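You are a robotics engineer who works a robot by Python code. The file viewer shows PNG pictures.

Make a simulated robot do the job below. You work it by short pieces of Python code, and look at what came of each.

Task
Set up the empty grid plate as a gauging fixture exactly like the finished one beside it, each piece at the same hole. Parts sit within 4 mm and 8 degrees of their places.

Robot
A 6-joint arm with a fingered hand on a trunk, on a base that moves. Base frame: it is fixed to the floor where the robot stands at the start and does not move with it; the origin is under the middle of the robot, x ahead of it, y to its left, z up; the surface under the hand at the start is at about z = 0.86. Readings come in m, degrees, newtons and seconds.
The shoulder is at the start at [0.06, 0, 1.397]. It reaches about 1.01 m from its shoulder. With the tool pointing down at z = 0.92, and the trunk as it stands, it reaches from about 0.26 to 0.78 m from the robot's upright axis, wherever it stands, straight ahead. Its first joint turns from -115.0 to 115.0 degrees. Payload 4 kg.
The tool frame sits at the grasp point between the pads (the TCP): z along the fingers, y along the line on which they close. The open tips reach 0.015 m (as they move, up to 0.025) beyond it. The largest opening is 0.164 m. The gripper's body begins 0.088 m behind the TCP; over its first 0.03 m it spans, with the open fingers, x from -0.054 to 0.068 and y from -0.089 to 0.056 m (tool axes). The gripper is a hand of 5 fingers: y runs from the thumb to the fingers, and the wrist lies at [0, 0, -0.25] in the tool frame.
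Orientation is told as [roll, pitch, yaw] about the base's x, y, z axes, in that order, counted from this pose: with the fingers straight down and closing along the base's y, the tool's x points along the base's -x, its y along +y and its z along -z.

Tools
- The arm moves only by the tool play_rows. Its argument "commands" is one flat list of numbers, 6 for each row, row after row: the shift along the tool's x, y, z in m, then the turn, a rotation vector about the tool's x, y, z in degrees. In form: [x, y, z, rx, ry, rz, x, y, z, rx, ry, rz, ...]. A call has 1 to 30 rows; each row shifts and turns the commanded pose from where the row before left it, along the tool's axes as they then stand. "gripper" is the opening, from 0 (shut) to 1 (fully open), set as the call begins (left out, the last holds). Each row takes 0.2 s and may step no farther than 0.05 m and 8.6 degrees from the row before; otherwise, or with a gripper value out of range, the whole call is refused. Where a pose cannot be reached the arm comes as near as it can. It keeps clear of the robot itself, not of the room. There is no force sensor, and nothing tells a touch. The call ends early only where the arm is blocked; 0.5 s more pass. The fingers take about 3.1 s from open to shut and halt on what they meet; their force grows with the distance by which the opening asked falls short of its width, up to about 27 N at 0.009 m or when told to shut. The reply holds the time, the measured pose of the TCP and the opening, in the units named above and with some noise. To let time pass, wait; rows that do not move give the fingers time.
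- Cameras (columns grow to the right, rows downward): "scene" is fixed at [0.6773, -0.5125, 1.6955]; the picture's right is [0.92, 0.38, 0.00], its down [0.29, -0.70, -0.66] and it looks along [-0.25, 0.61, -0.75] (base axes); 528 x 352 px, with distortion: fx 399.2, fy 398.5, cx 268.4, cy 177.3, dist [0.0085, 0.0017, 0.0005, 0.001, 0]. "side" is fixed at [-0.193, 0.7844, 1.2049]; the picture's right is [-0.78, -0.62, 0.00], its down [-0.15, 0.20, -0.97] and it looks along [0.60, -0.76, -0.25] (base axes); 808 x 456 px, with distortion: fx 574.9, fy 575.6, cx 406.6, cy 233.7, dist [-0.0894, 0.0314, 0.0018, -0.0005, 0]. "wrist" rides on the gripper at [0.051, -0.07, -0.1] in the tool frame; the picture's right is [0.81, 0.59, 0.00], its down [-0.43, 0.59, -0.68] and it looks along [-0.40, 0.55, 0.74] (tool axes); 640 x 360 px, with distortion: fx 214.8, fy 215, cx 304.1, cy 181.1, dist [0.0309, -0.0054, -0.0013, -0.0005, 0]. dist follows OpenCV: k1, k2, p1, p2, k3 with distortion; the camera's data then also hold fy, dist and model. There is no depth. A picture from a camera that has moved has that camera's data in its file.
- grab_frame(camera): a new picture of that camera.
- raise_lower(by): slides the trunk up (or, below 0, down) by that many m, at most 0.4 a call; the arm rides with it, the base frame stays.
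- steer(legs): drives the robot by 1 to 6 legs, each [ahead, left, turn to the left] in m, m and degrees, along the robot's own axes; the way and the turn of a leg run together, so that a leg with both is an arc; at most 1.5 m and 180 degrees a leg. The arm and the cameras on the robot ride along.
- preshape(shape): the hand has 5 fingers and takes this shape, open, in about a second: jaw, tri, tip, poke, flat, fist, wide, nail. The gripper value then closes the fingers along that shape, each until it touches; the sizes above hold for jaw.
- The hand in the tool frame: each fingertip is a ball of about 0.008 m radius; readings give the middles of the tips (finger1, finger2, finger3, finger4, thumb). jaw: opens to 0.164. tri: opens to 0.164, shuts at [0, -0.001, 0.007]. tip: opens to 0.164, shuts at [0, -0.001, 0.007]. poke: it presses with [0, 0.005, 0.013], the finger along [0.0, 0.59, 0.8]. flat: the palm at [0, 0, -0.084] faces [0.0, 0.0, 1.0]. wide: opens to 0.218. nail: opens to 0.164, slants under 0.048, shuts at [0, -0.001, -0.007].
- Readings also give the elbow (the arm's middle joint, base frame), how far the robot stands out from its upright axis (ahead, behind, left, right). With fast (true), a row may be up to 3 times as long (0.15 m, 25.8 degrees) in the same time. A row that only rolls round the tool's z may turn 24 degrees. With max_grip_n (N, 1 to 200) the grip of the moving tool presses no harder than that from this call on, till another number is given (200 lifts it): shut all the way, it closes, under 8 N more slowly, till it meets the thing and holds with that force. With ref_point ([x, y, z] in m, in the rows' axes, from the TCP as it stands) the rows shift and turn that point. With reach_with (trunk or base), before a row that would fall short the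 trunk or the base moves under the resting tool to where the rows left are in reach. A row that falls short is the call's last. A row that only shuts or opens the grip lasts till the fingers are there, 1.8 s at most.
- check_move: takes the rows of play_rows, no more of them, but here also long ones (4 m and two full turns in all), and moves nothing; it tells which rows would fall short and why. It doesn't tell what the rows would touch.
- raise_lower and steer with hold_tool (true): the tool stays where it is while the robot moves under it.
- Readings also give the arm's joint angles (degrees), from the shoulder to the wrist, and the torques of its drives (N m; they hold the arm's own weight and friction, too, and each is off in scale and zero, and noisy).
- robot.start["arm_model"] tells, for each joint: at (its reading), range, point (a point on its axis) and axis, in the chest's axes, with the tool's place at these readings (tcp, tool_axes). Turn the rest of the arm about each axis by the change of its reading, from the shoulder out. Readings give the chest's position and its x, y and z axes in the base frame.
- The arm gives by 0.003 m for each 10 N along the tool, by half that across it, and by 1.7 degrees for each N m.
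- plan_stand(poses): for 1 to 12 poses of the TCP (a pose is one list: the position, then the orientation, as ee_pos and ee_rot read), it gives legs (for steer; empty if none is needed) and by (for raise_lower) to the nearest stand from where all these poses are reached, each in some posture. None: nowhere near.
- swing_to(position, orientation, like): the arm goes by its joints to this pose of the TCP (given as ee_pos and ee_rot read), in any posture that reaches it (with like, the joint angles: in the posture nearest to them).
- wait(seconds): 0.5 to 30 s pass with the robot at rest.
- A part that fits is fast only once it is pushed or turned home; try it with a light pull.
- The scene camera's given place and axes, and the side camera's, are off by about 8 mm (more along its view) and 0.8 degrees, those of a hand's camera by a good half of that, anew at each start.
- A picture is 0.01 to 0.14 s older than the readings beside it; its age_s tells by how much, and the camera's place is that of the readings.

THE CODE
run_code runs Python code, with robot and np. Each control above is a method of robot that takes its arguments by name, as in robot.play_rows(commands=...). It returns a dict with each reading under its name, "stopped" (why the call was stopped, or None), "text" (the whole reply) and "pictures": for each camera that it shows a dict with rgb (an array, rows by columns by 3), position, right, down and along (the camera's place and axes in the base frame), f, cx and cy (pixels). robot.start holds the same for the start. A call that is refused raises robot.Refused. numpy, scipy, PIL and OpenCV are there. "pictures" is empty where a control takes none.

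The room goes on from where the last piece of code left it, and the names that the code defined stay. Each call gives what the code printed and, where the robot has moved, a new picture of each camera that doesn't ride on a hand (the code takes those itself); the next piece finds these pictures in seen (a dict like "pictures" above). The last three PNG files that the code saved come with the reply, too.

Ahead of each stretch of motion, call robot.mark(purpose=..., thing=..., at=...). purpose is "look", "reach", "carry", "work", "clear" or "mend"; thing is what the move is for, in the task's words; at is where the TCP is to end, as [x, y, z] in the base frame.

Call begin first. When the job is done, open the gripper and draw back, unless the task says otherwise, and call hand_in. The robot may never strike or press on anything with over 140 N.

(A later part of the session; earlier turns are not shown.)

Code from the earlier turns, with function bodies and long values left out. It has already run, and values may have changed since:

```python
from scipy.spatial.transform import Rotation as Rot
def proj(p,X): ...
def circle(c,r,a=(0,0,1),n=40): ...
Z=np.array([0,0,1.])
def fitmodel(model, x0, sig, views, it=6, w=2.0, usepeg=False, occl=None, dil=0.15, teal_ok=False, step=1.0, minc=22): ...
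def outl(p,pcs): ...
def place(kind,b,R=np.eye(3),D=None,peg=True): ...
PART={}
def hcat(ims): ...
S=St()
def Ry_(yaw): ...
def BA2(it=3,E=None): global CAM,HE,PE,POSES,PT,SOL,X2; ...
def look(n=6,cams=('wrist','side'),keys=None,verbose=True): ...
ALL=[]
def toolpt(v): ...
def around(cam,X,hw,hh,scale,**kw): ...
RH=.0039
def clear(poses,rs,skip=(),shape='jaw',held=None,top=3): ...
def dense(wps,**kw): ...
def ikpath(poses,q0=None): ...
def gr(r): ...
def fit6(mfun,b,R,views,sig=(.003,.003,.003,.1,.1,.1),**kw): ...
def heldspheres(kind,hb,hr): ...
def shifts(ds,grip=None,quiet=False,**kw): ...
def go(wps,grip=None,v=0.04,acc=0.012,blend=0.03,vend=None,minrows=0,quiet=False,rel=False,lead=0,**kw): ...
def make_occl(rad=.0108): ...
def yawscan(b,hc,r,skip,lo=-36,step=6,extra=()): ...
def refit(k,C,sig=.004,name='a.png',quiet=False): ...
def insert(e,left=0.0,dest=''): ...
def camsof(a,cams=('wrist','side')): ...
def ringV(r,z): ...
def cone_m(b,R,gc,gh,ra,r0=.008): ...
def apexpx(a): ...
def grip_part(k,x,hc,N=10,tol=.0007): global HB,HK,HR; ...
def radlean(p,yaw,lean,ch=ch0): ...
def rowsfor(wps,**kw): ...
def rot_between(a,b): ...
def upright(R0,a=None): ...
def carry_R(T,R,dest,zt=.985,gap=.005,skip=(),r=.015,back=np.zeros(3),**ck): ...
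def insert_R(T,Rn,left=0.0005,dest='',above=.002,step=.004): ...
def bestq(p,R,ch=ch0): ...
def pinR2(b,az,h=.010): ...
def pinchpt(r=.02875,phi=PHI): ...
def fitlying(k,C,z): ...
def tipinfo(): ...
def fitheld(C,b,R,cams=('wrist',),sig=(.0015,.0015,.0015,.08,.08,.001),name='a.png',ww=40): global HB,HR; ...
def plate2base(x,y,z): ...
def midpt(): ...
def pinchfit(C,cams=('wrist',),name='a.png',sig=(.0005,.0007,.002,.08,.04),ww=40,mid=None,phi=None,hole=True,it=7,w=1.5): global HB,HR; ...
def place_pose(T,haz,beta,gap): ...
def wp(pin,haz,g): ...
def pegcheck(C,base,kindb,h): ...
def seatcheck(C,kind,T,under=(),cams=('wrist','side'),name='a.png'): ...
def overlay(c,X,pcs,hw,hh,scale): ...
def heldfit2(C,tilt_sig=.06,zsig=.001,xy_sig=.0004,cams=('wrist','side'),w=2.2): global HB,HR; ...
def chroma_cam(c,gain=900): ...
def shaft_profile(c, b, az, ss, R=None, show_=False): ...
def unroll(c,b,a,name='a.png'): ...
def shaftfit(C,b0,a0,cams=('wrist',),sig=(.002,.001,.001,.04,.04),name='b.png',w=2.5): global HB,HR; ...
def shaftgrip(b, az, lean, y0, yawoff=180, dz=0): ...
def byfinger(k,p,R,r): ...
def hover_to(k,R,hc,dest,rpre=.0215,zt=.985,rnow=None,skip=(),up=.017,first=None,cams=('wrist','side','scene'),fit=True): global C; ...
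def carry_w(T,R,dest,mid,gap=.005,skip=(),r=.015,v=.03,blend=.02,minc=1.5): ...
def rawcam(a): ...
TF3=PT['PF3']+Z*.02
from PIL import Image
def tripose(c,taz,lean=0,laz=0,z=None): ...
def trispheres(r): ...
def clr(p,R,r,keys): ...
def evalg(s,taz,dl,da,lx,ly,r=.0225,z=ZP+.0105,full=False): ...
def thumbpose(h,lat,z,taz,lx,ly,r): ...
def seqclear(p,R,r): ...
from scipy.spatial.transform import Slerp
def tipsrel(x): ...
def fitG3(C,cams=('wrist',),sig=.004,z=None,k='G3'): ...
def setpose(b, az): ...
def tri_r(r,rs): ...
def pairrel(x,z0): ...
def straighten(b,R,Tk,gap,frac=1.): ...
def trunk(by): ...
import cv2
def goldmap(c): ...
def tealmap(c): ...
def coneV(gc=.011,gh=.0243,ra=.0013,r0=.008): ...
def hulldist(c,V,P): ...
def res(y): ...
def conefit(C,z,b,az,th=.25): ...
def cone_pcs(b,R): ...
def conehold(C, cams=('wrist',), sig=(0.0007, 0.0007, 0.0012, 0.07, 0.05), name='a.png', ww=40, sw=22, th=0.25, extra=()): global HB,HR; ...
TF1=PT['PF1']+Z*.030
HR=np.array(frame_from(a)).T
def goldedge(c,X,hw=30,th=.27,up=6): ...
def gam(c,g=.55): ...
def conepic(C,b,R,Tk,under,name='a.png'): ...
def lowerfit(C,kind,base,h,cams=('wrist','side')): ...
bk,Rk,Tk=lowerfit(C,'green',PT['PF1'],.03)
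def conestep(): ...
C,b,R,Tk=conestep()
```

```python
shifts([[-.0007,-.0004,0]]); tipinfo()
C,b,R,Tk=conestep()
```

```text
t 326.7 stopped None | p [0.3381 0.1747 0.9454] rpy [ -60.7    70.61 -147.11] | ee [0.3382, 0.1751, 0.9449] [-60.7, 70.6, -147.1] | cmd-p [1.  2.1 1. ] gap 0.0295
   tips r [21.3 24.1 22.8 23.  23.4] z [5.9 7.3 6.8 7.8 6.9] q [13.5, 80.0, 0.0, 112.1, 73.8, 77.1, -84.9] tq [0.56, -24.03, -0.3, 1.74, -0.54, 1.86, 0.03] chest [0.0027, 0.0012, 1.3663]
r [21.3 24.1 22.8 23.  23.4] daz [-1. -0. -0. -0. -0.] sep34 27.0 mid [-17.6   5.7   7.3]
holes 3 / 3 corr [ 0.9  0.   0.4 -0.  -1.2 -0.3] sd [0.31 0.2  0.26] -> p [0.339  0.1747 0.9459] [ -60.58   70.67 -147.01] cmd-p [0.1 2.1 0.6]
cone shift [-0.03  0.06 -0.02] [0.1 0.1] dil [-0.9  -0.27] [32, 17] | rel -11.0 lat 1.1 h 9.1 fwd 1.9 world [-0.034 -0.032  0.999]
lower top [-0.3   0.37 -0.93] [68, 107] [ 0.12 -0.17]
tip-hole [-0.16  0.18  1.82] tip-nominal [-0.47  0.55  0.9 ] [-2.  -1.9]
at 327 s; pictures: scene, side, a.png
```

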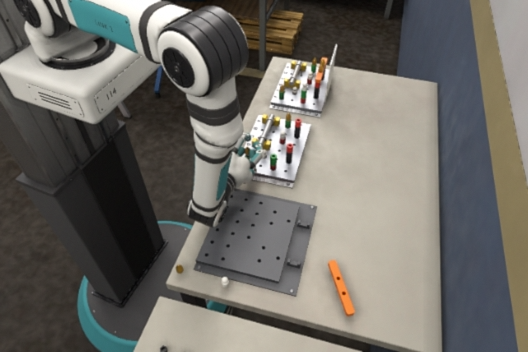

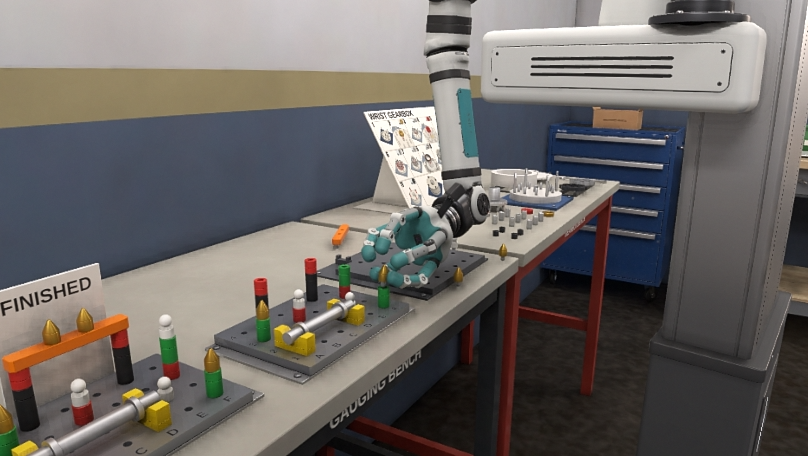

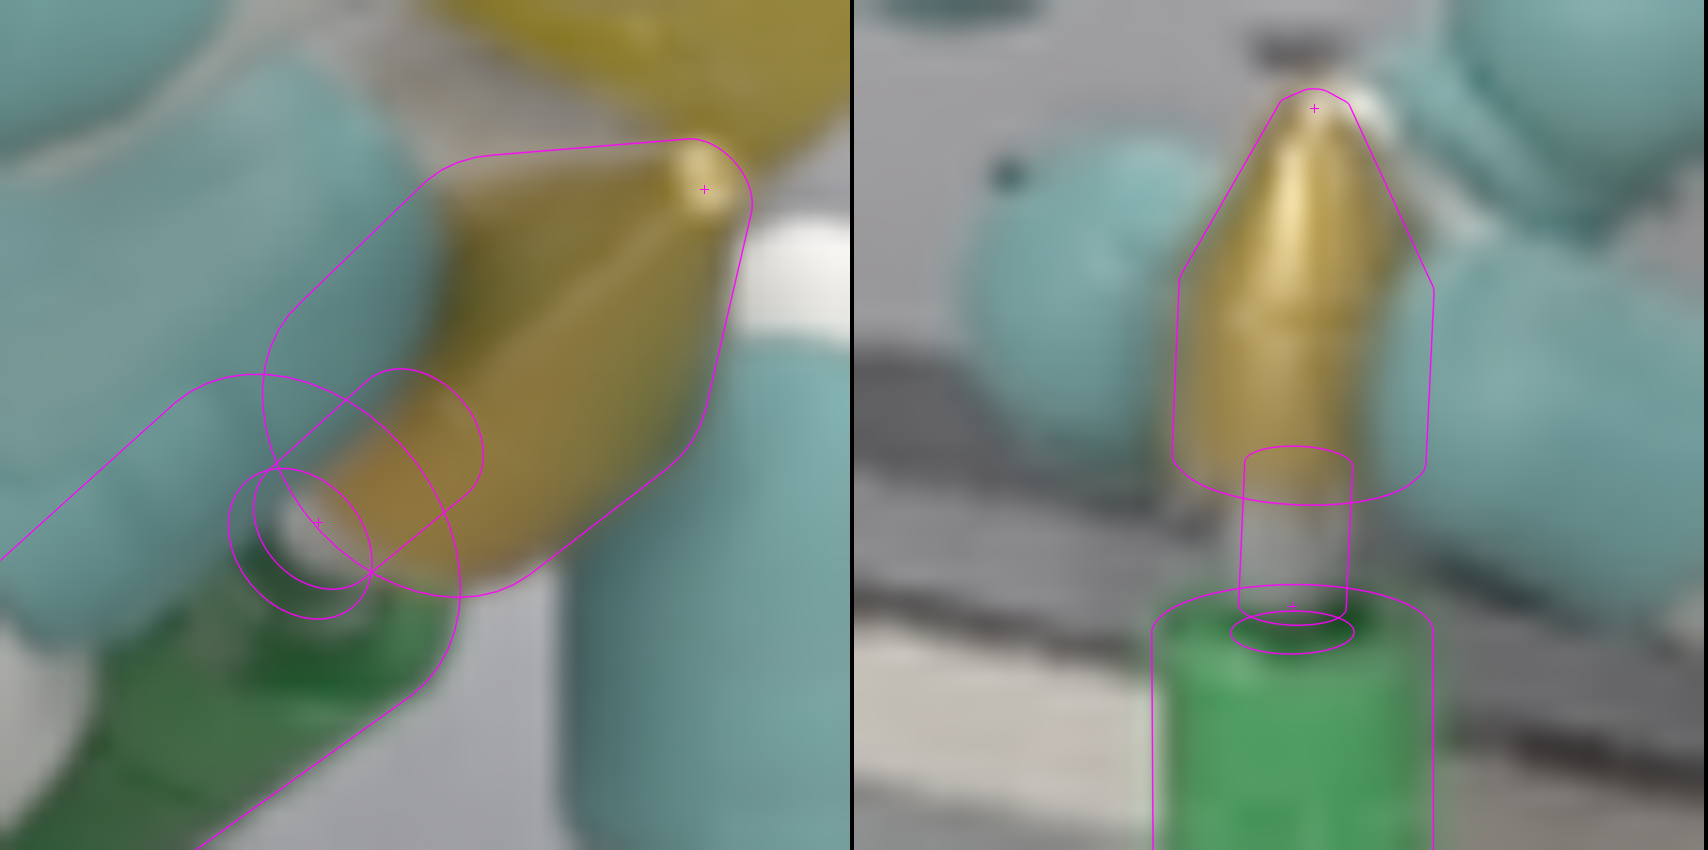

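```python
A0=ALL[-1]
trunk(-.0035); tipinfo()
C,b,R,Tk=conestep()
def shiftpx(A,B,box):
    y0,y1,x0,x1=box; a=np.asarray(A['pics']['wrist']['rgb'],np.float32)[y0:y1,x0:x1].mean(2); b_=np.asarray(B['pics']['wrist']['rgb'],np.float32)[y0-6:y1+6,x0-6:x1+6].mean(2)
    up=lambda m:cv2.resize(m,None,fx=8,fy=8,interpolation=cv2.INTER_CUBIC)
    r=cv2.matchTemplate(up(b_),up(a),cv2.TM_CCOEFF_NORMED); j=np.unravel_index(r.argmax(),r.shape); return np.array([j[1]/8-6,j[0]/8-6]),r.max()
q=proj(C['wrist'],b+R[:,2]*.0235)[0].astype(int); print('apex moved px',shiftpx(A0,ALL[-1],(q[1]-3,q[1]+5,q[0]-5,q[0]+3)))
```

```text
t 327.3 stopped None | p [0.3384 0.1738 0.9423] rpy [ -60.85   70.6  -147.22] | ee [0.3392, 0.1752, 0.9414] [-60.8, 70.6, -147.2] | cmd-p [0.7 3.  0.7] gap 0.0302
   tips r [21.3 24.1 22.6 23.  23.4] z [5.9 7.3 6.  7.8 6.9] q [13.4, 80.6, 0.0, 111.6, 73.8, 77.1, -84.9] tq [0.13, -23.95, 0.19, 2.03, -0.58, 1.87, 0.08] chest [0.0027, 0.0012, 1.3663]
r [21.3 24.1 22.6 23.  23.4] daz [-1. -0. -1. -0. -0.] sep34 27.2 mid [-17.4   5.7   6.9]
holes 2 / 2 corr [ 0.6  0.5  0.7  0.5 -0.9  0.3] sd [0.38 0.38 0.43] -> p [0.339  0.1743 0.9429] [ -60.83   70.66 -147.19] cmd-p [0.1 2.5 0. ]
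cone shift [-0.5   0.02 -0.56] [-0.3 -2.5] dil [-0.68 -0.25] [41, 16] | rel -10.7 lat -1.4 h 9.9 fwd 2.2 world [ 0.01  -0.024  1.   ]
lower top [-0.2   0.31 -0.76] [54, 96] [ 0.05 -0.12]
tip-hole [-0.5  -0.16 -1.8 ] tip-nominal [-0.69  0.14 -2.56] [ 0.6 -1.4]
apex moved px (array([0.75 , 1.125]), np.float32(0.93397564))
at 328 s; pictures: scene, side, a.png
```

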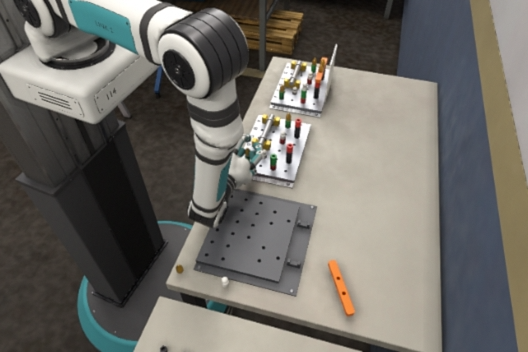

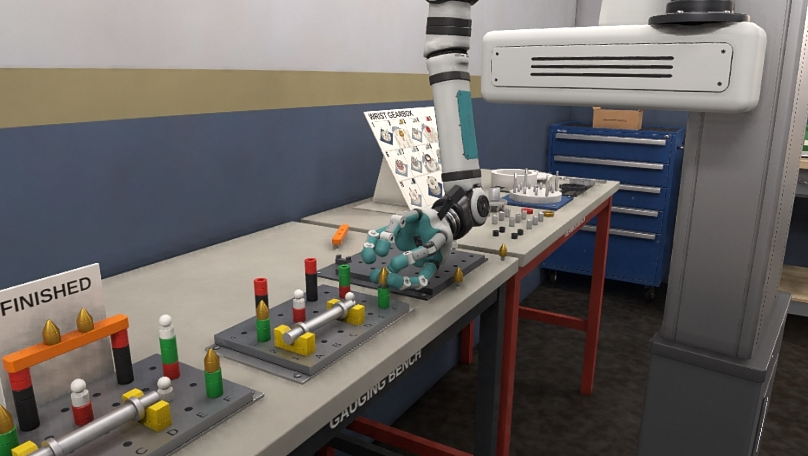

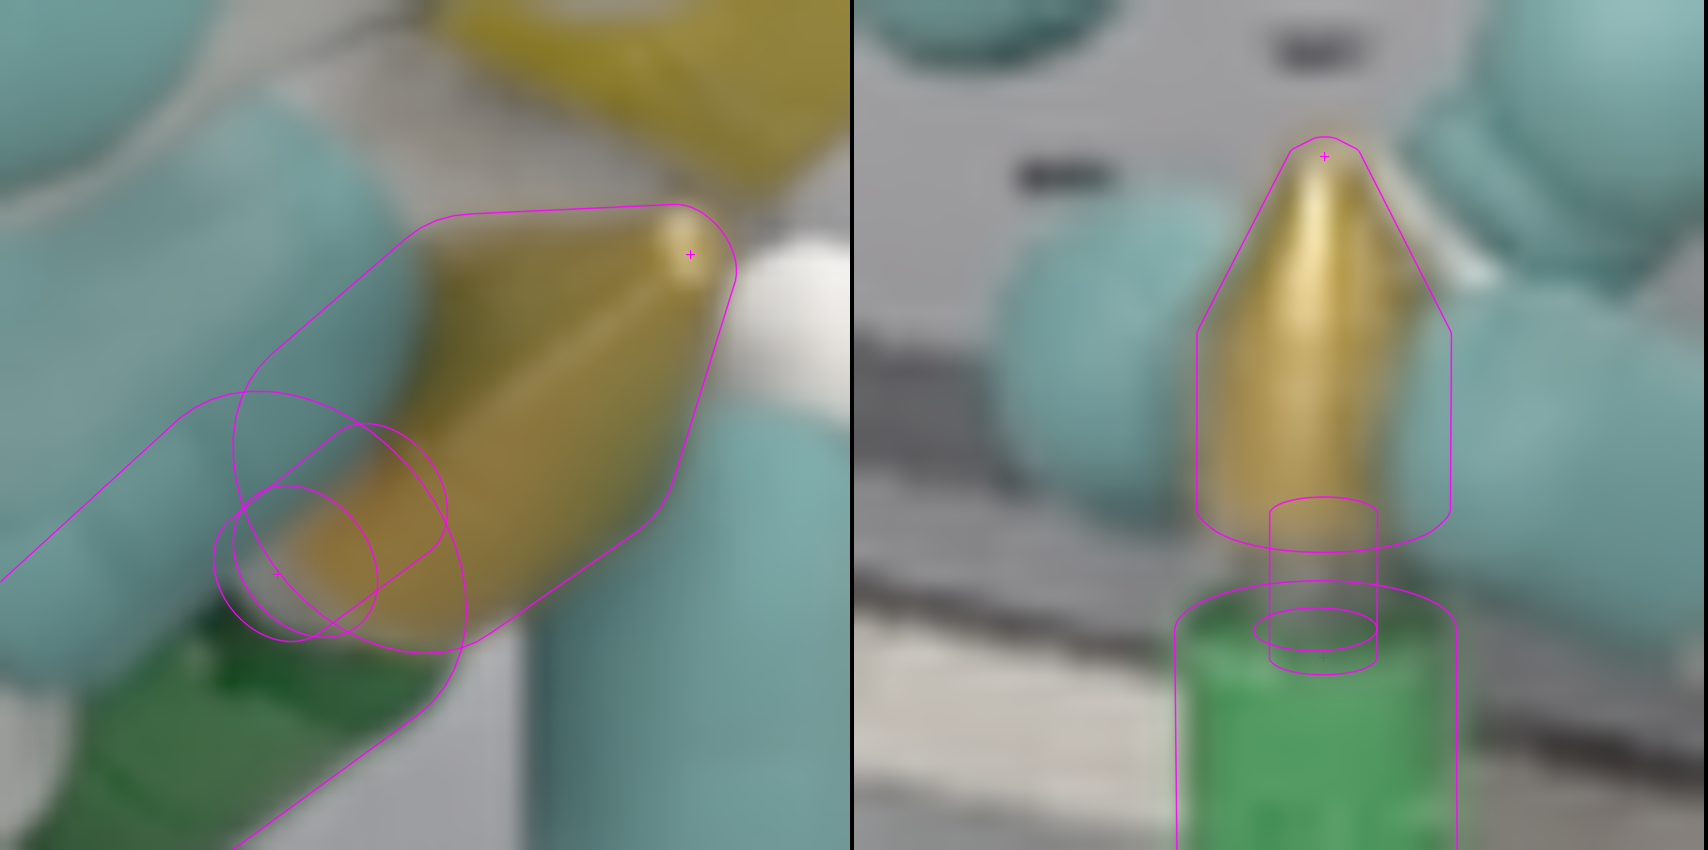

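```python
A0=ALL[-1]
shifts([[.0002,0,-.002],[0,0,-.0018]]); tipinfo()
C,b,R,Tk=conestep()
q=proj(C['wrist'],b+R[:,2]*.0235)[0].astype(int); print('apex moved px',shiftpx(A0,ALL[-1],(q[1]-3,q[1]+5,q[0]-5,q[0]+3)))
```

```text
t 328.5 stopped None | p [0.3385 0.1757 0.9374] rpy [ -60.99   70.67 -147.31] | ee [0.3382, 0.1756, 0.9367] [-60.8, 70.6, -147.1] | cmd-p [0.9 1.1 1.8] gap 0.0297
   tips r [21.3 24.1 24.2 22.9 23.4] z [5.9 7.3 7.6 6.4 6.9] q [13.4, 81.2, 0.0, 111.0, 73.9, 77.1, -85.0] tq [-0.71, -23.66, -0.27, 0.98, -0.55, 1.93, 0.05] chest [0.0027, 0.0012, 1.3663]
r [21.3 24.1 24.2 22.9 23.4] daz [-1. -0.  0. -0. -0.] sep34 27.6 mid [-18.    6.2   7. ]
holes 2 / 2 corr [ 0.9 -0.5  0.6 -0.4 -1.4 -0.3] sd [0.4  0.38 0.43] -> p [0.3394 0.1752 0.938 ] [ -60.8    70.72 -147.15] cmd-p [-0.   1.5  1.1]
cone shift [ 0.3   0.04 -0.02] [-1.3  0.3] dil [-0.6 -0.2] [45, 12] | rel -9.4 lat -1.1 h 9.1 fwd 2.1 world [ 0.002 -0.003  1.   ]
lower top [-0.5   0.97 -1.44] [44, 88] [ 0.02 -0.22]
tip-hole [ 0.02 -0.3  -6.04] tip-nominal [-0.48  0.66 -7.48] [ 0.1 -0.2]
apex moved px (array([-0.125, -0.625]), np.float32(0.93506))
at 329 s; pictures: scene, side, a.png
```

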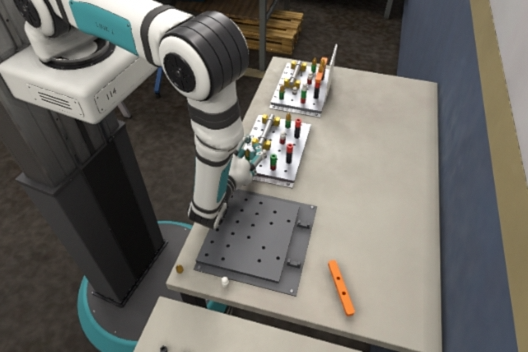

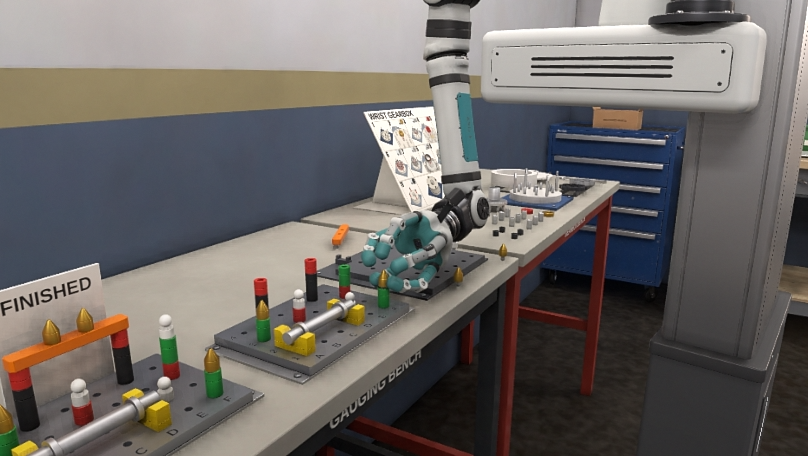

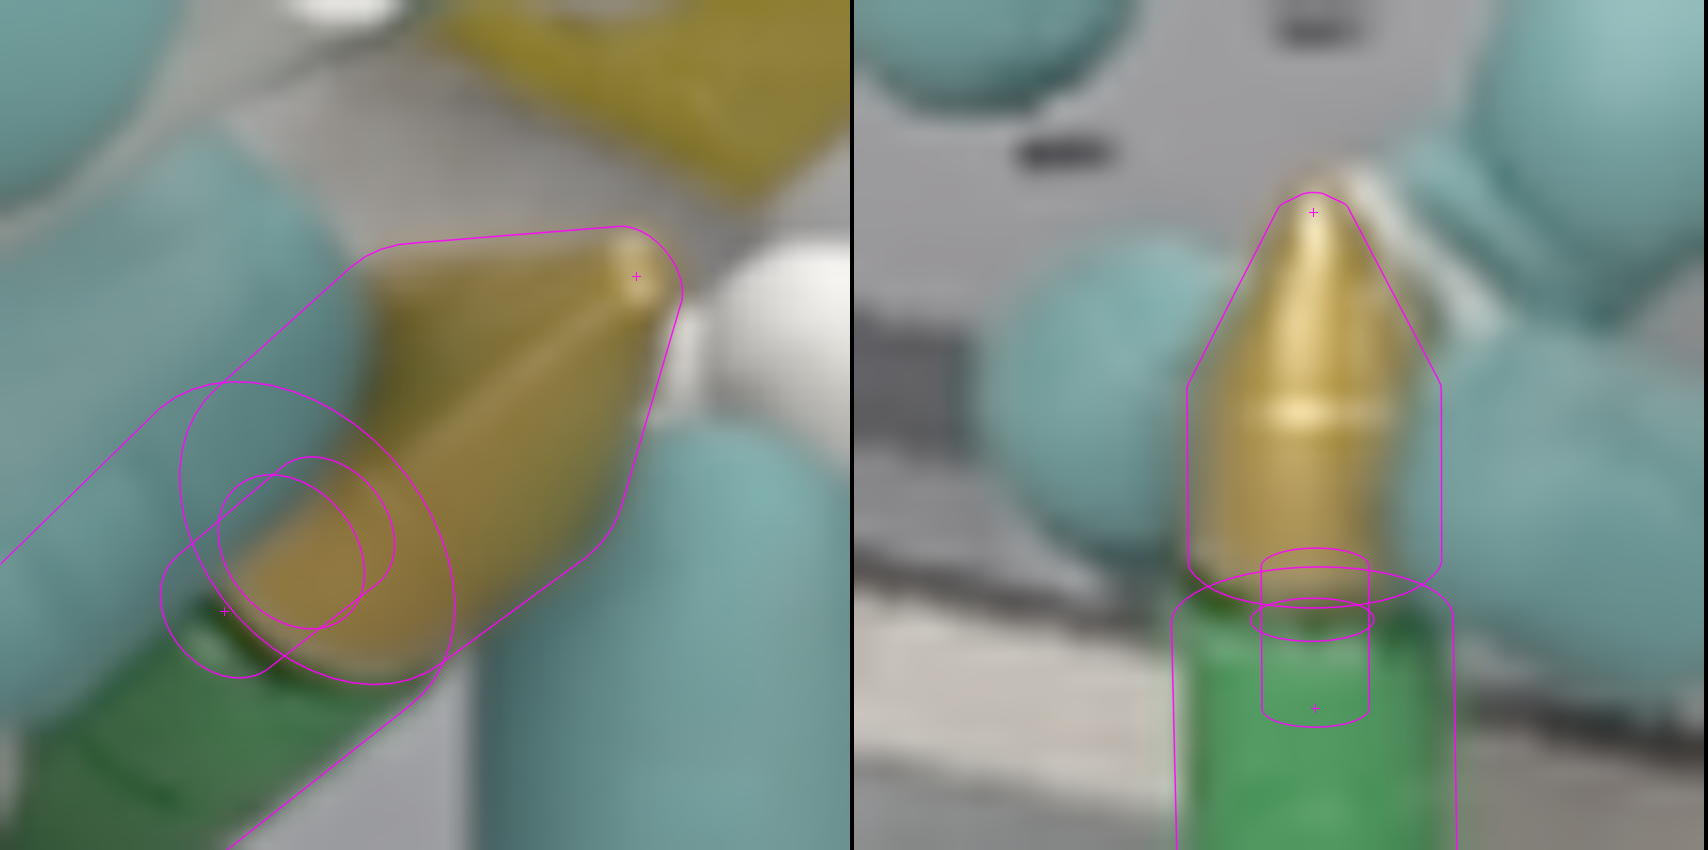

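```python
robot.mark(purpose='clear', thing='brass cone at F1', at=[0.341,0.14,0.96])
shifts([[0,0,0]]*4,grip=gr(.038),max_grip_n=8); tipinfo()
C=look(10,('wrist','side')); b,R=seatcheck(C,'gold',TF1,place('green',PT['PF1']))
```

```text
t 330.1 stopped None | p [0.3385 0.1757 0.9375] rpy [ -60.93   70.66 -147.31] | ee [0.3382, 0.1756, 0.9367] [-60.7, 70.6, -147.1] | cmd-p [0.9 1.1 1.7] gap 0.0597
   tips r [37.9 37.1 38.3 37.6 37.7] z [6.4 7.  5.9 6.6 7.3] q [13.4, 81.2, 0.0, 111.0, 73.9, 77.1, -85.0] tq [0.12, -23.52, 0.16, 1.51, -0.54, 1.86, 0.07] chest [0.0027, 0.0012, 1.3663]
r [37.9 37.1 38.3 37.6 37.7] daz [-1. -0. -1. -1.  0.] sep34 44.5 mid [-29.   10.    6.2]
holes 6 / 6 corr [ 0.5 -0.7  0.8  0.1 -2.9 -0.9] sd [0.21 0.21 0.28] -> p [0.3389 0.175  0.9383] [ -60.67   70.8  -147.11] cmd-p [0.4 1.7 0.9]
seat error [-1.02 -1.15 -0.2 ] tilt [3.3 4.4] [135, 60]
at 330 s; pictures: scene, side, a.png
```

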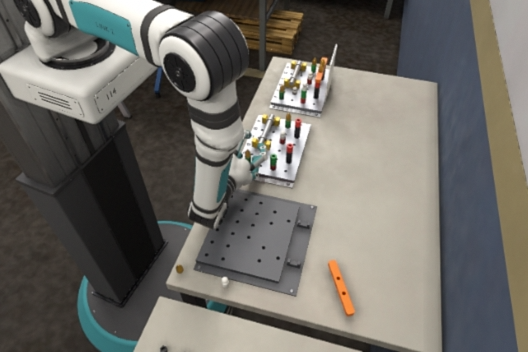

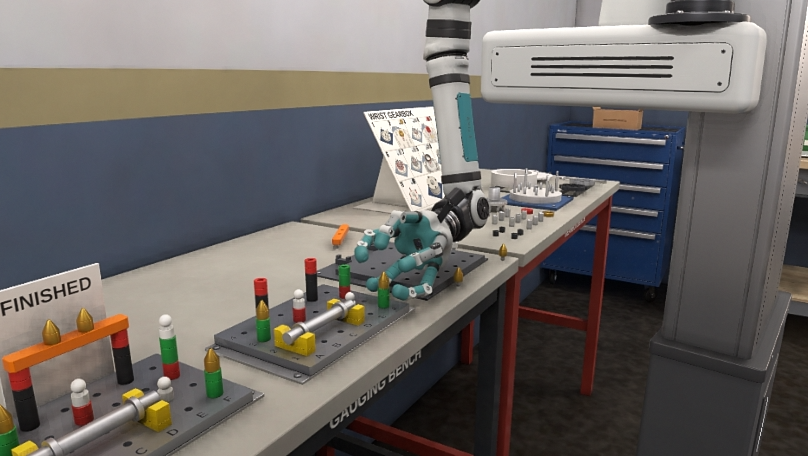

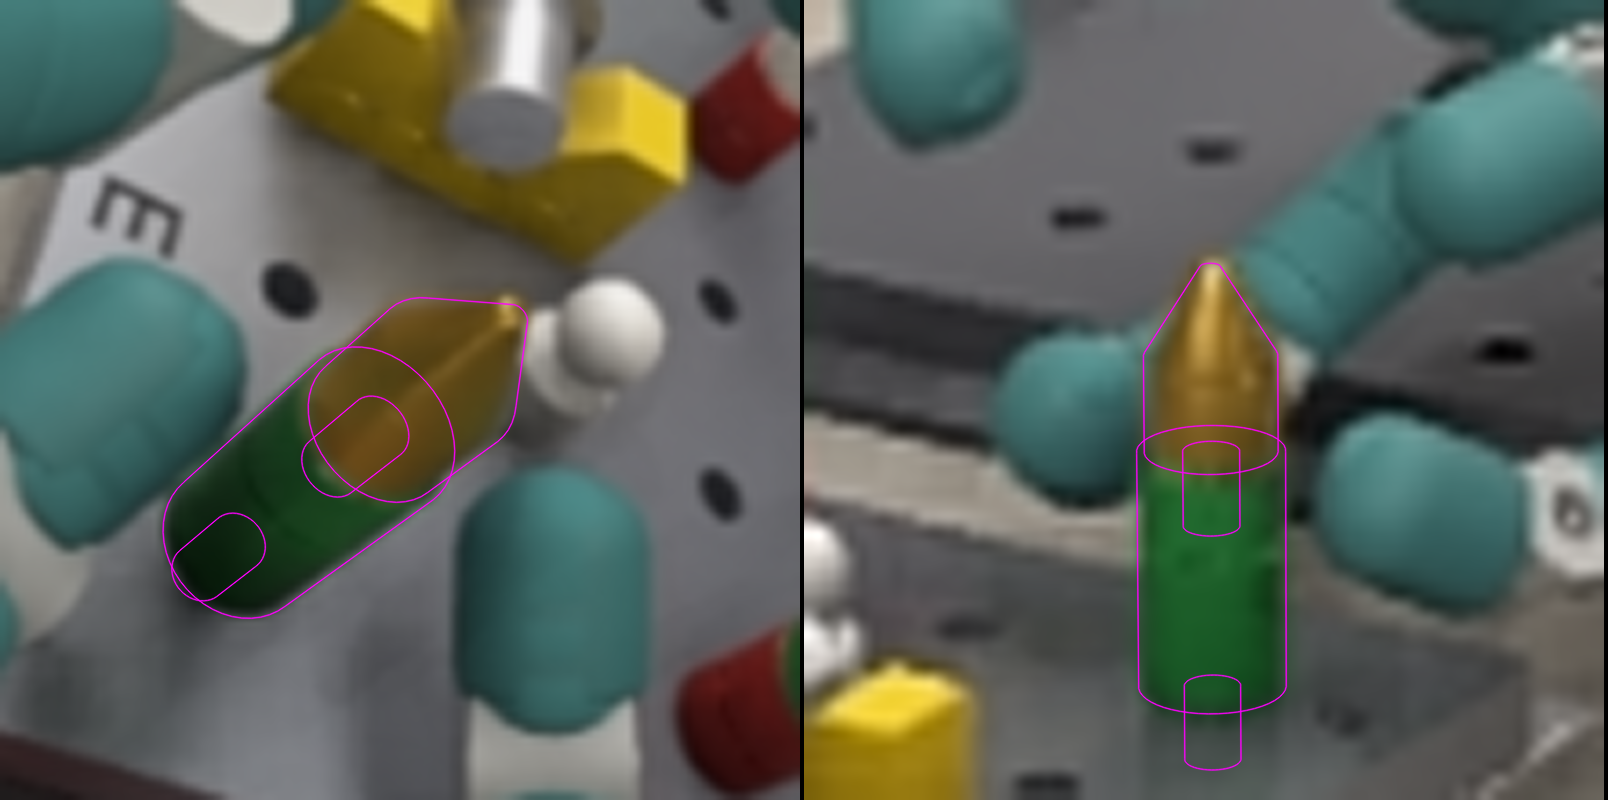

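```python
PART['C2'].update(b=TF1.copy(),lying=False,done=True,az=0.)
TW=PT['PF3']+Z*.05
print(yawscan(PART['W3']['b'],.0168,.0205,['W3'],lo=-140))
print(yawscan(TW,.0168,.0205,['W3','G3'],lo=-140))
print(clear([(PART['W3']['b']+Z*.0238,Ry_(-100))],.0205,skip=['W3'],top=4))
```

```text
[(-140, 8.3, 'tray'), (-134, 8.6, 'tray'), (-128, 7.7, 'tray'), (-122, 7.0, 'tray'), (-116, 6.5, 'tray'), (-110, 6.1, 'tray'), (-104, 5.9, 'tray'), (-98, 5.9, 'tray'), (-92, 6.0, 'tray'), (-86, 6.3, 'tray'), (-80, 6.8, 'tray'), (-74, 7.5, 'tray')]
[(-140, 6.1, 'R2'), (-134, 6.9, 'R2'), (-128, 8.3, 'R2'), (-122, 10.2, 'R2'), (-116, 12.4, 'R2'), (-110, 15.0, 'R2'), (-104, 13.3, 'R2'), (-98, 10.9, 'R2'), (-92, 8.9, 'R2'), (-86, 7.4, 'R2'), (-80, 6.4, 'R2'), (-74, 5.9, 'R2')]
[(5.9, 'tray', 'f1.2', 0), (13.8, 'traybase', 'f1.2', 0), (16.8, 'bench', 'f1.2', 0), (34.2, 'bench2', 'f3.2', 0)]
at 330 s; pictures: none, as the robot has not moved
```

```python
Rn=Ry_(-180); v=PART['W3']; hc=.0168
sl=Slerp([0,1],Rot.from_matrix([S.R,Rn])); ph=v['b']+Z*(.0267+.017+.007)
wps=[(S.p+np.array([.003,-.034,.016]),S.R),(np.array([.405,.0,.975]),sl(.55).as_matrix()),(np.r_[ph[:2],.96],Rn),(ph,Rn)]; kw=dict(v=.04,acc=.009,vend=.003,blend=.025)
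ds=dense(wps,**kw); cl=clear(ds,.038,top=5); print(len(ds)//4,cl); Q=ikpath(ds); print(Q[::10].round(1),Q[:,-1].max())
rows,_=rowsfor(wps,**kw); t_=robot.check_move(commands=rows[:180])['text']; print(t_[:40])
assert cl[0][0]>2.5 and t_.startswith('every row')
robot.mark(purpose='reach',thing='white ball-tip for F3',at=[float(a) for a in v['b']+Z*(hc+.007)])
go(wps,**kw); C=look(8,('wrist','side','scene')); x,inf=refit('W3',C)
```

```text
20 [(4.9, 'G2', 'f3.2', 0), (5.9, 'C2', 'f3.2', 0), (10.2, 'plate', 'f4.2', 0), (21.9, 'tray', 'palm', 0), (22.0, 'flange', 'f4.1', 0)]
[[ 13.6  81.1 111.   73.7  77.1 -84.9   0. ]
 [ 19.7  77.4 113.1  68.9  75.2 -81.8   0. ]
 [ 25.8  67.6 121.5  72.9  63.9 -72.8   0. ]
 [ 28.   56.5 128.6  78.9  50.8 -61.7   0. ]
 [ 26.7  47.  132.   81.9  36.5 -46.5   0. ]
 [ 25.7  43.  129.6  71.3  21.4 -20.9   0. ]
 [ 23.9  43.5 123.5  23.4  13.4  39.4   0. ]
 [ 23.3  48.2 118.8   0.2  13.   66.6   0. ]] 1.6776125577468613e-11
every row is in reach
fingertips at the 
t 334.8 stopped None | p [ 0.4446 -0.1654  0.9194] rpy [  -0.27    0.32 -179.92] | ee [0.445, -0.1652, 0.9185] [-0.3, 0.3, -179.9] | cmd-p [0.9 2.6 1.4] gap 0.0597
   tips r [38.  37.1 37.5 37.6 37.7] z [6.  7.  5.1 6.6 7.3] q [23.5, 51.0, 0.0, 117.7, 1.6, 11.1, 64.8] tq [-0.23, -25.85, -0.16, -3.71, -0.4, 0.02, 0.12] chest [0.0012, -0.0007, 1.3665]
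holes 2 / 2 corr [-0.7  0.3  0.8  0.6  0.4 -1. ] sd [0.3  0.12 0.45] -> p [ 0.4438 -0.1651  0.9201] [  -0.3     0.29 -179.98] cmd-p [1.7 2.3 0.7]
W3 moved by [ 0.34 -3.1  -2.04] 0.0 [61, 26, 0] 0.19 sd [0.09 0.14] in tool [ 0.9  3.5 51.5]
at 335 s; pictures: scene, side, a.png
```

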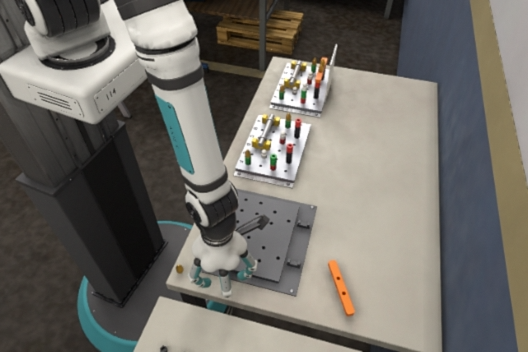

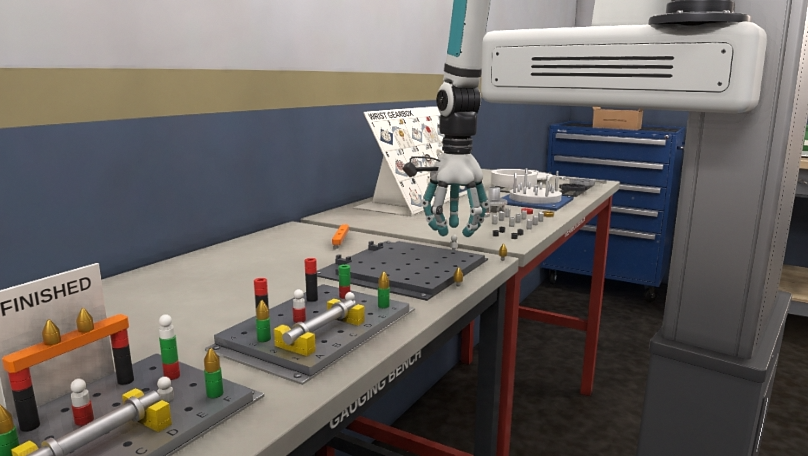

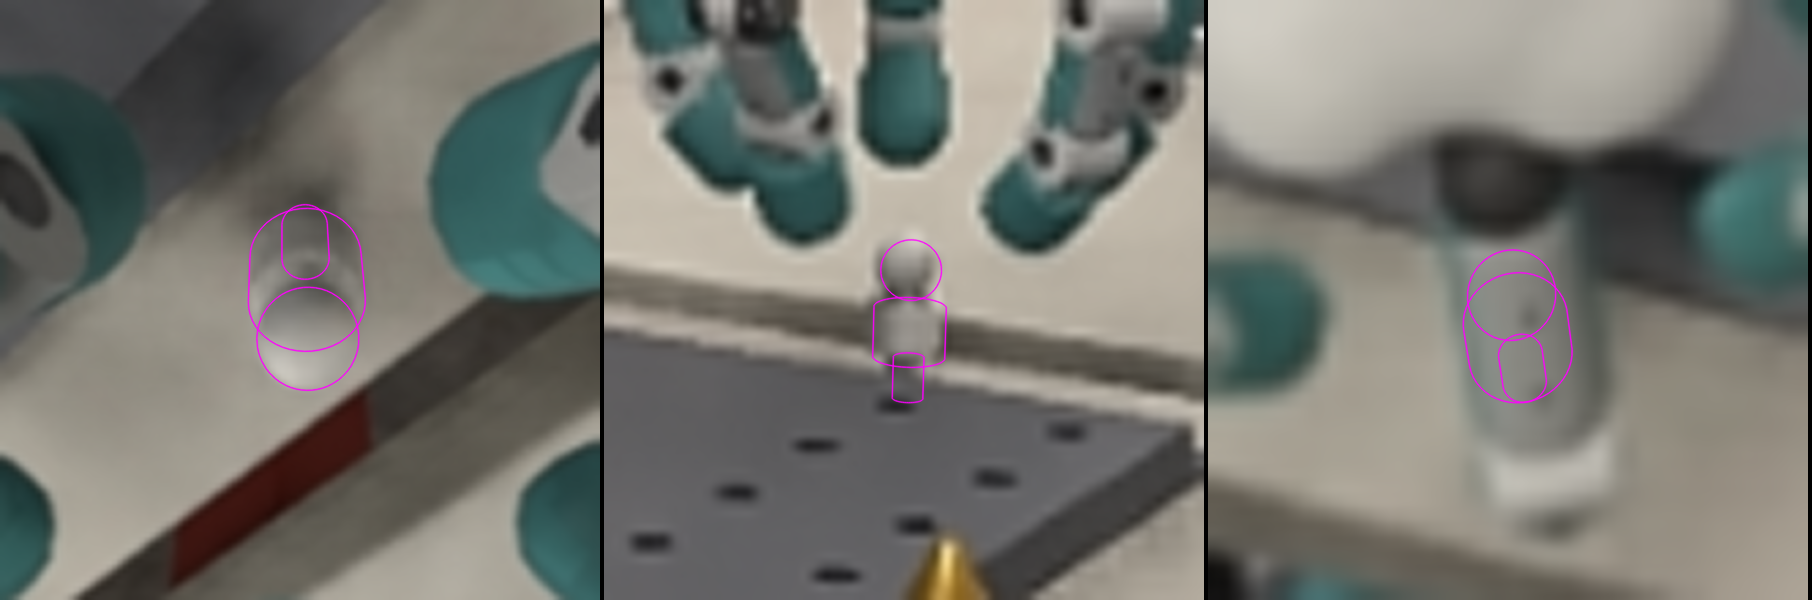

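```python
C=look(20,('wrist','side'))
def stretch(c,X,hw=30):
    q=proj(c,X)[0].astype(int); im=np.asarray(c['rgb'],float); p_=im[q[1]-hw:q[1]+hw,q[0]-hw:q[0]+hw]
    lo,hi=np.percentile(p_,3),np.percentile(p_,99.8); w=dict(c); w['rgb']=np.clip((im-lo)/(hi-lo)*255,0,255); return w
def bluemap(c,X):
    im=np.asarray(c['rgb'],float); m_=(im[...,2]-im[...,0])/(im.sum(2)+20); q=proj(c,X)[0].astype(int); p_=m_[q[1]-20:q[1]+20,q[0]-15:q[0]+15]
    lo,hi=np.percentile(p_,3),np.percentile(p_,97); w=dict(c); w['rgb']=np.repeat(np.clip((m_-lo)/(hi-lo)*255,0,255)[...,None],3,2); return w
def fitxy(k,C,cams=('wrist',),sig=.003,b0=None,**kw):
    v=PART[k]; b0=v['b'] if b0 is None else b0
    y,inf=fitmodel(lambda y:place(v['kind'],np.r_[y,b0[2]]),b0[:2],[sig,sig],[C[c] for c in cams],w=2,step=.7,it=9,teal_ok=True,occl=make_occl(),minc=kw.get('minc',10))
    b=np.r_[y,b0[2]]; print(k,b.round(4),inf['n'],np.round(inf['dil'],2),'in tool',((b-S.p)@S.R*1000).round(1)); return b
bw=fitxy('W3',C); X=bw+Z*.012; pcs=place('white',bw)
Image.fromarray(hcat([around(stretch(C['wrist'],X,18),X,24,24,12.5,lines=outl(C['wrist'],pcs)),around(bluemap(C['wrist'],X),X,24,24,12.5,lines=outl(C['wrist'],pcs)),around(stretch(C['side'],X,12),X,14,14,600/28,lines=outl(C['side'],pcs))])).save('a.png')
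```

```text
holes 2 / 2 corr [-0.7  0.3  0.8  0.6  0.4 -1. ] sd [0.3  0.12 0.45] -> p [ 0.4438 -0.1651  0.9201] [  -0.3     0.29 -179.98] cmd-p [1.7 2.3 0.7]
W3 [ 0.4458 -0.1673  0.8707] [61] [-0.41] in tool [ 1.8  2.4 49.4]
at 335 s; pictures: a.png
```

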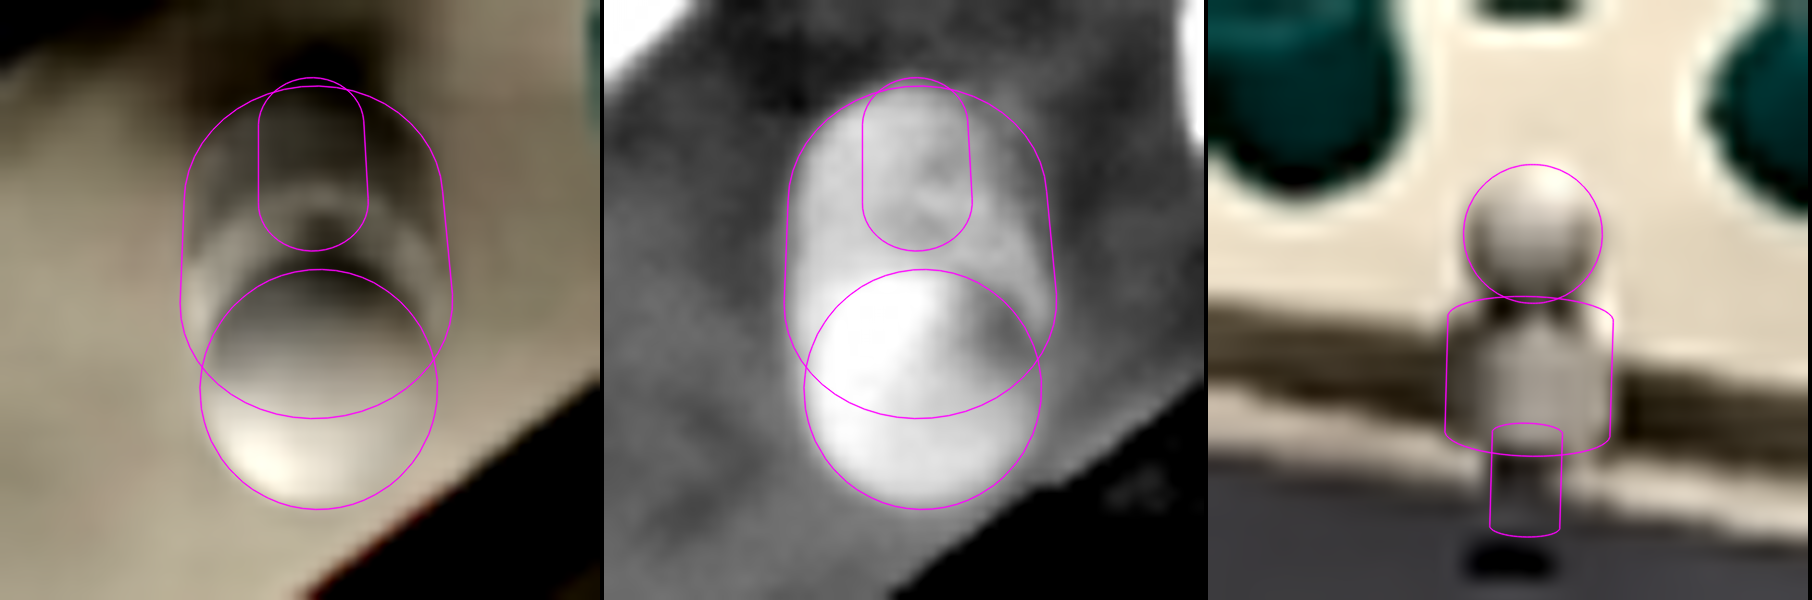

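```python
PART['W3']['b']=bw; pg=bw+Z*(hc+.007)
go([(pg+Z*.014,Ry_(-180)),(pg,Ry_(-180))],grip=gr(.0225),v=.008,acc=.004,vend=.003,blend=.006,rel=True,minrows=5,max_grip_n=10); tipinfo()
C=look(16,('wrist','side'))
bw=fitxy('W3',{'wrist':bluemap(C['wrist'],X)},sig=.0015,minc=25); bw2=fitxy('W3',C,sig=.0015); X=bw+Z*.012; pcs=place('white',bw2)
Image.fromarray(hcat([around(stretch(C['wrist'],X,18),X,30,30,10,lines=outl(C['wrist'],pcs)),around(gam(C['wrist']),X,50,50,6,lines=outl(C['wrist'],pcs)),around(stretch(C['side'],X,12),X,18,18,600/36,lines=outl(C['side'],pcs))])).save('a.png')
```

```text
t 336.3 stopped None | p [ 0.4468 -0.1683  0.8941] rpy [   0.04   -0.34 -179.95] | ee [0.4471, -0.168, 0.8934] [0.0, -0.4, -179.9] | cmd-p [0.5 3.3 1.1] gap 0.0303
   tips r [19.3 18.6 20.  19.7 21.8] z [5.3 4.4 4.7 4.6 6.1] q [23.5, 55.2, 0.0, 114.7, -0.5, 10.3, 66.9] tq [0.07, -26.65, 0.11, -3.4, -0.42, 0.11, 0.09] chest [0.0013, -0.0007, 1.3665]
r [19.3 18.6 20.  19.7 21.8] daz [ 3.  2.  0. -1.  0.] sep34 22.8 mid [-15.4   5.3   4.6]
holes 3 / 3 corr [-0.9  0.9  0.7  0.6  1.6 -2.1] sd [0.31 0.1  0.39] -> p [ 0.4459 -0.1674  0.8948] [  0.    -0.43 179.93] cmd-p [1.4 2.4 0.4]
W3 [ 0.4454 -0.1679  0.8707] [29] [-0.27] in tool [-0.3  0.5 24.1]
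W3 [ 0.4461 -0.1671  0.8707] [49] [-0.] in tool [ 0.4 -0.4 24.1]
at 336 s; pictures: scene, side, a.png
```

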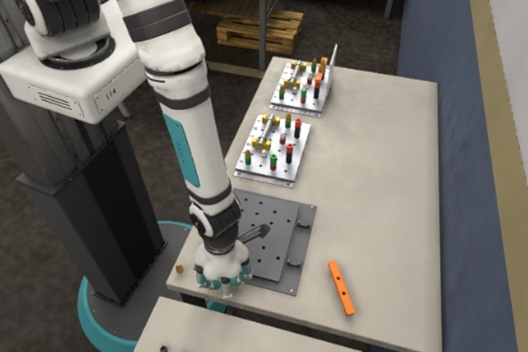

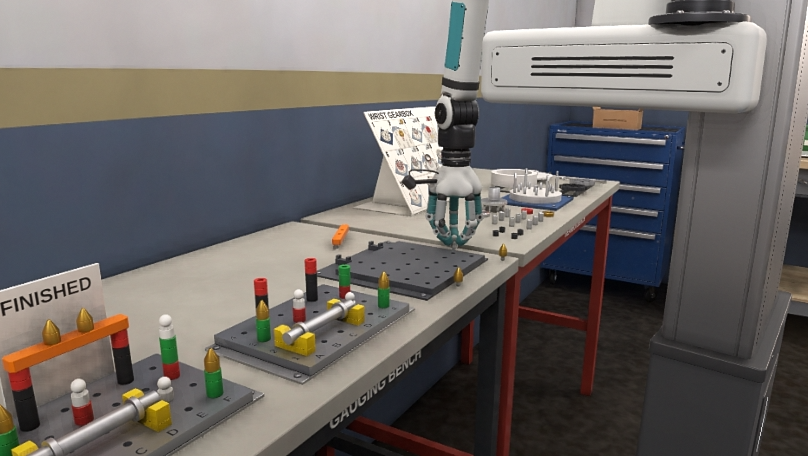

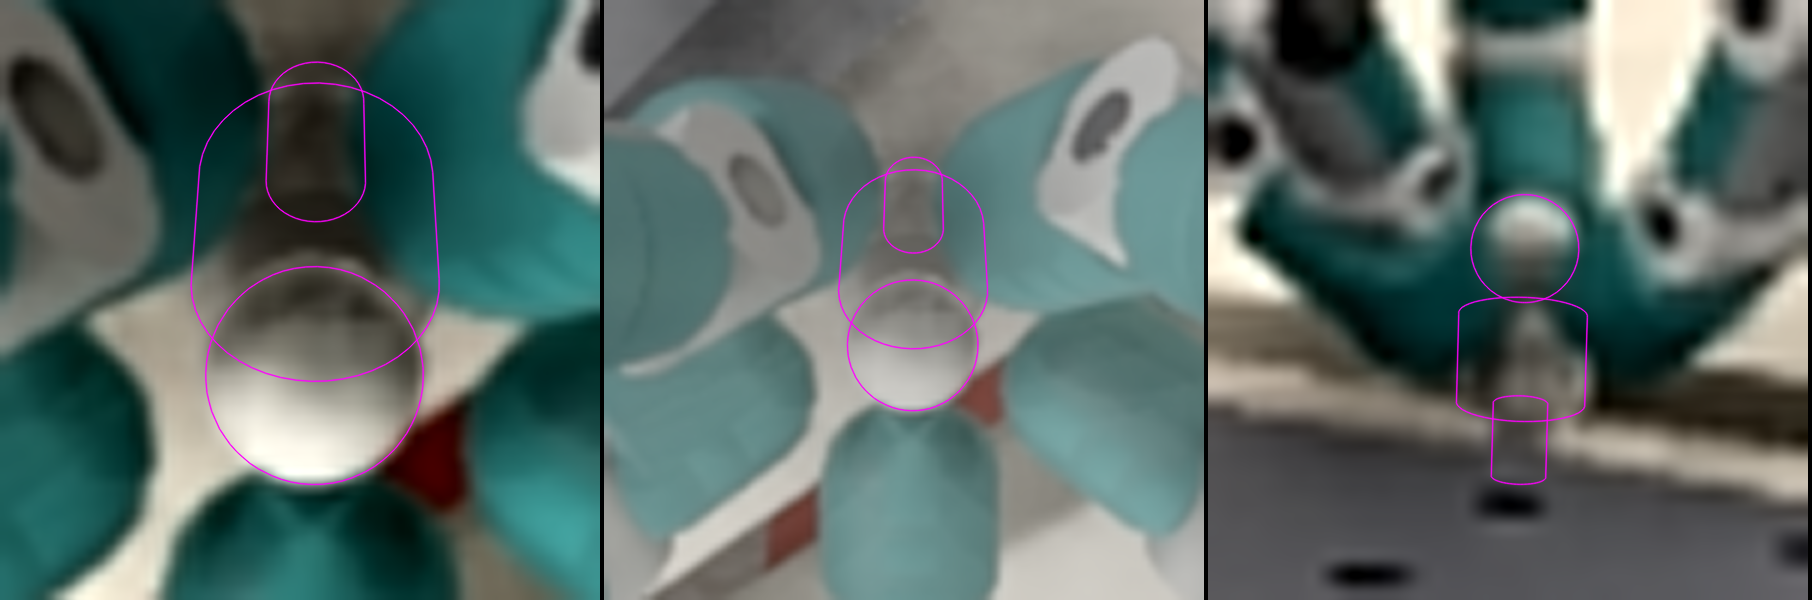

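```python
PART['W3']['b']=bw2
grip_part('W3',np.r_[bw2,0],hc,tol=.001); tipinfo()
HB=np.array([0,0,S.p[2]-.8707+.0005]); print(HB)
R_=Ry_(-180); pp=TW+Z*(.0095+.005)-R_@HB
wps=[(np.r_[S.p[:2],.945],S.R),(np.r_[pp[:2],.992],R_),(pp,R_)]; kw=dict(v=.04,acc=.010,vend=.003,blend=.025)
ds=dense(wps,**kw); cl=clear(ds[4:],.015,skip=['W3'],held=heldspheres('white',HB,HR),top=4); print(cl); assert cl[0][0]>3
robot.mark(purpose='carry',thing='white ball-tip onto the green standoff at F3',at=[float(a) for a in pp-Z*.0145])
go(wps,**kw); tipinfo()
C=look(14,('wrist','side')); b,R=toolpt(HB),S.R@HR
bk,Rk,Tk=lowerfit(C,'green',TF3,.03)
def whitepic(C,b,R,Tk,under,name='a.png'):
    pcs=place('white',b,R)+list(under); X=Tk+Z*.016; ims=[]
    for c,h in (('wrist',34),('side',20)): ims.append(around(gam(C[c],.7),X,h,h,850/(2*h),lines=outl(C[c],pcs)+[circle(Tk,RH)],pts=[b-R[:,2]*.0095]))
    Image.fromarray(hcat(ims)).save(name)
print('tip-hole',((b-R[:,2]*.0095-Tk)*1000).round(2)); whitepic(C,b,R,Tk,place('green',bk,Rk,peg=False))
```

```text
t 337.8 stopped None | p [ 0.4469 -0.1683  0.894 ] rpy [   0.03   -0.34 -179.95] | ee [0.4472, -0.168, 0.8933] [0.0, -0.4, -179.9] | cmd-p [0.4 3.2 1.2] gap 0.007
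   tips r [10.8 11.8 13.6 12.7 10.5] z [7.3 6.9 6.1 5.8 7.7] q [23.5, 55.2, 0.0, 114.7, -0.5, 10.3, 66.9] tq [0.03, -25.58, -0.18, -3.75, -0.32, 0.05, 0.02] chest [0.0014, -0.0008, 1.3665]
r [10.8 11.8 13.6 12.7 10.5] daz [-0. -0. -3.  4. -3.] sep34 16.7 mid [-9.6  3.4  6. ]
[0.         0.         0.02381774]
[(4.9, 'G3', 'held', 59), (13.7, 'bench', 'held', 0), (19.1, 'traybase', 'held', 0), (22.1, 'tray', 'f5.2', 0)]
t 341.5 stopped None | p [0.4107 0.1916 0.9624] rpy [ -0.19   0.09 179.99] | ee [0.4125, 0.1919, 0.9617] [-0.2, 0.1, -180.0] | cmd-p [0.7 1.8 2.2] gap 0.0075
   tips r [10.3 11.8 13.6 12.7 10.5] z [5.6 6.9 6.1 5.8 7.7] q [-28.4, 42.8, 0.0, 124.3, 0.9, 12.6, 117.5] tq [0.58, -22.84, -0.34, -4.86, -0.28, 0.05, -0.02] chest [0.001, 0.0018, 1.3666]
r [10.3 11.8 13.6 12.7 10.5] daz [ 1. -0. -3.  4. -3.] sep34 16.7 mid [-9.6  3.4  6. ]
holes 12 / 12 corr [ 0.1 -0.3  1.2  0.8  0.5  0.9] sd [0.11 0.08 0.15] -> p [0.4108 0.1913 0.9637] [  -0.24    0.06 -179.96] cmd-p [0.6 2.1 1. ]
lower top [ 0.29 -0.6  -0.07] [100, 102] [-0.19 -0.14]
tip-hole [-0.06  1.17  3.47]
at 341 s; pictures: scene, side, a.png
```

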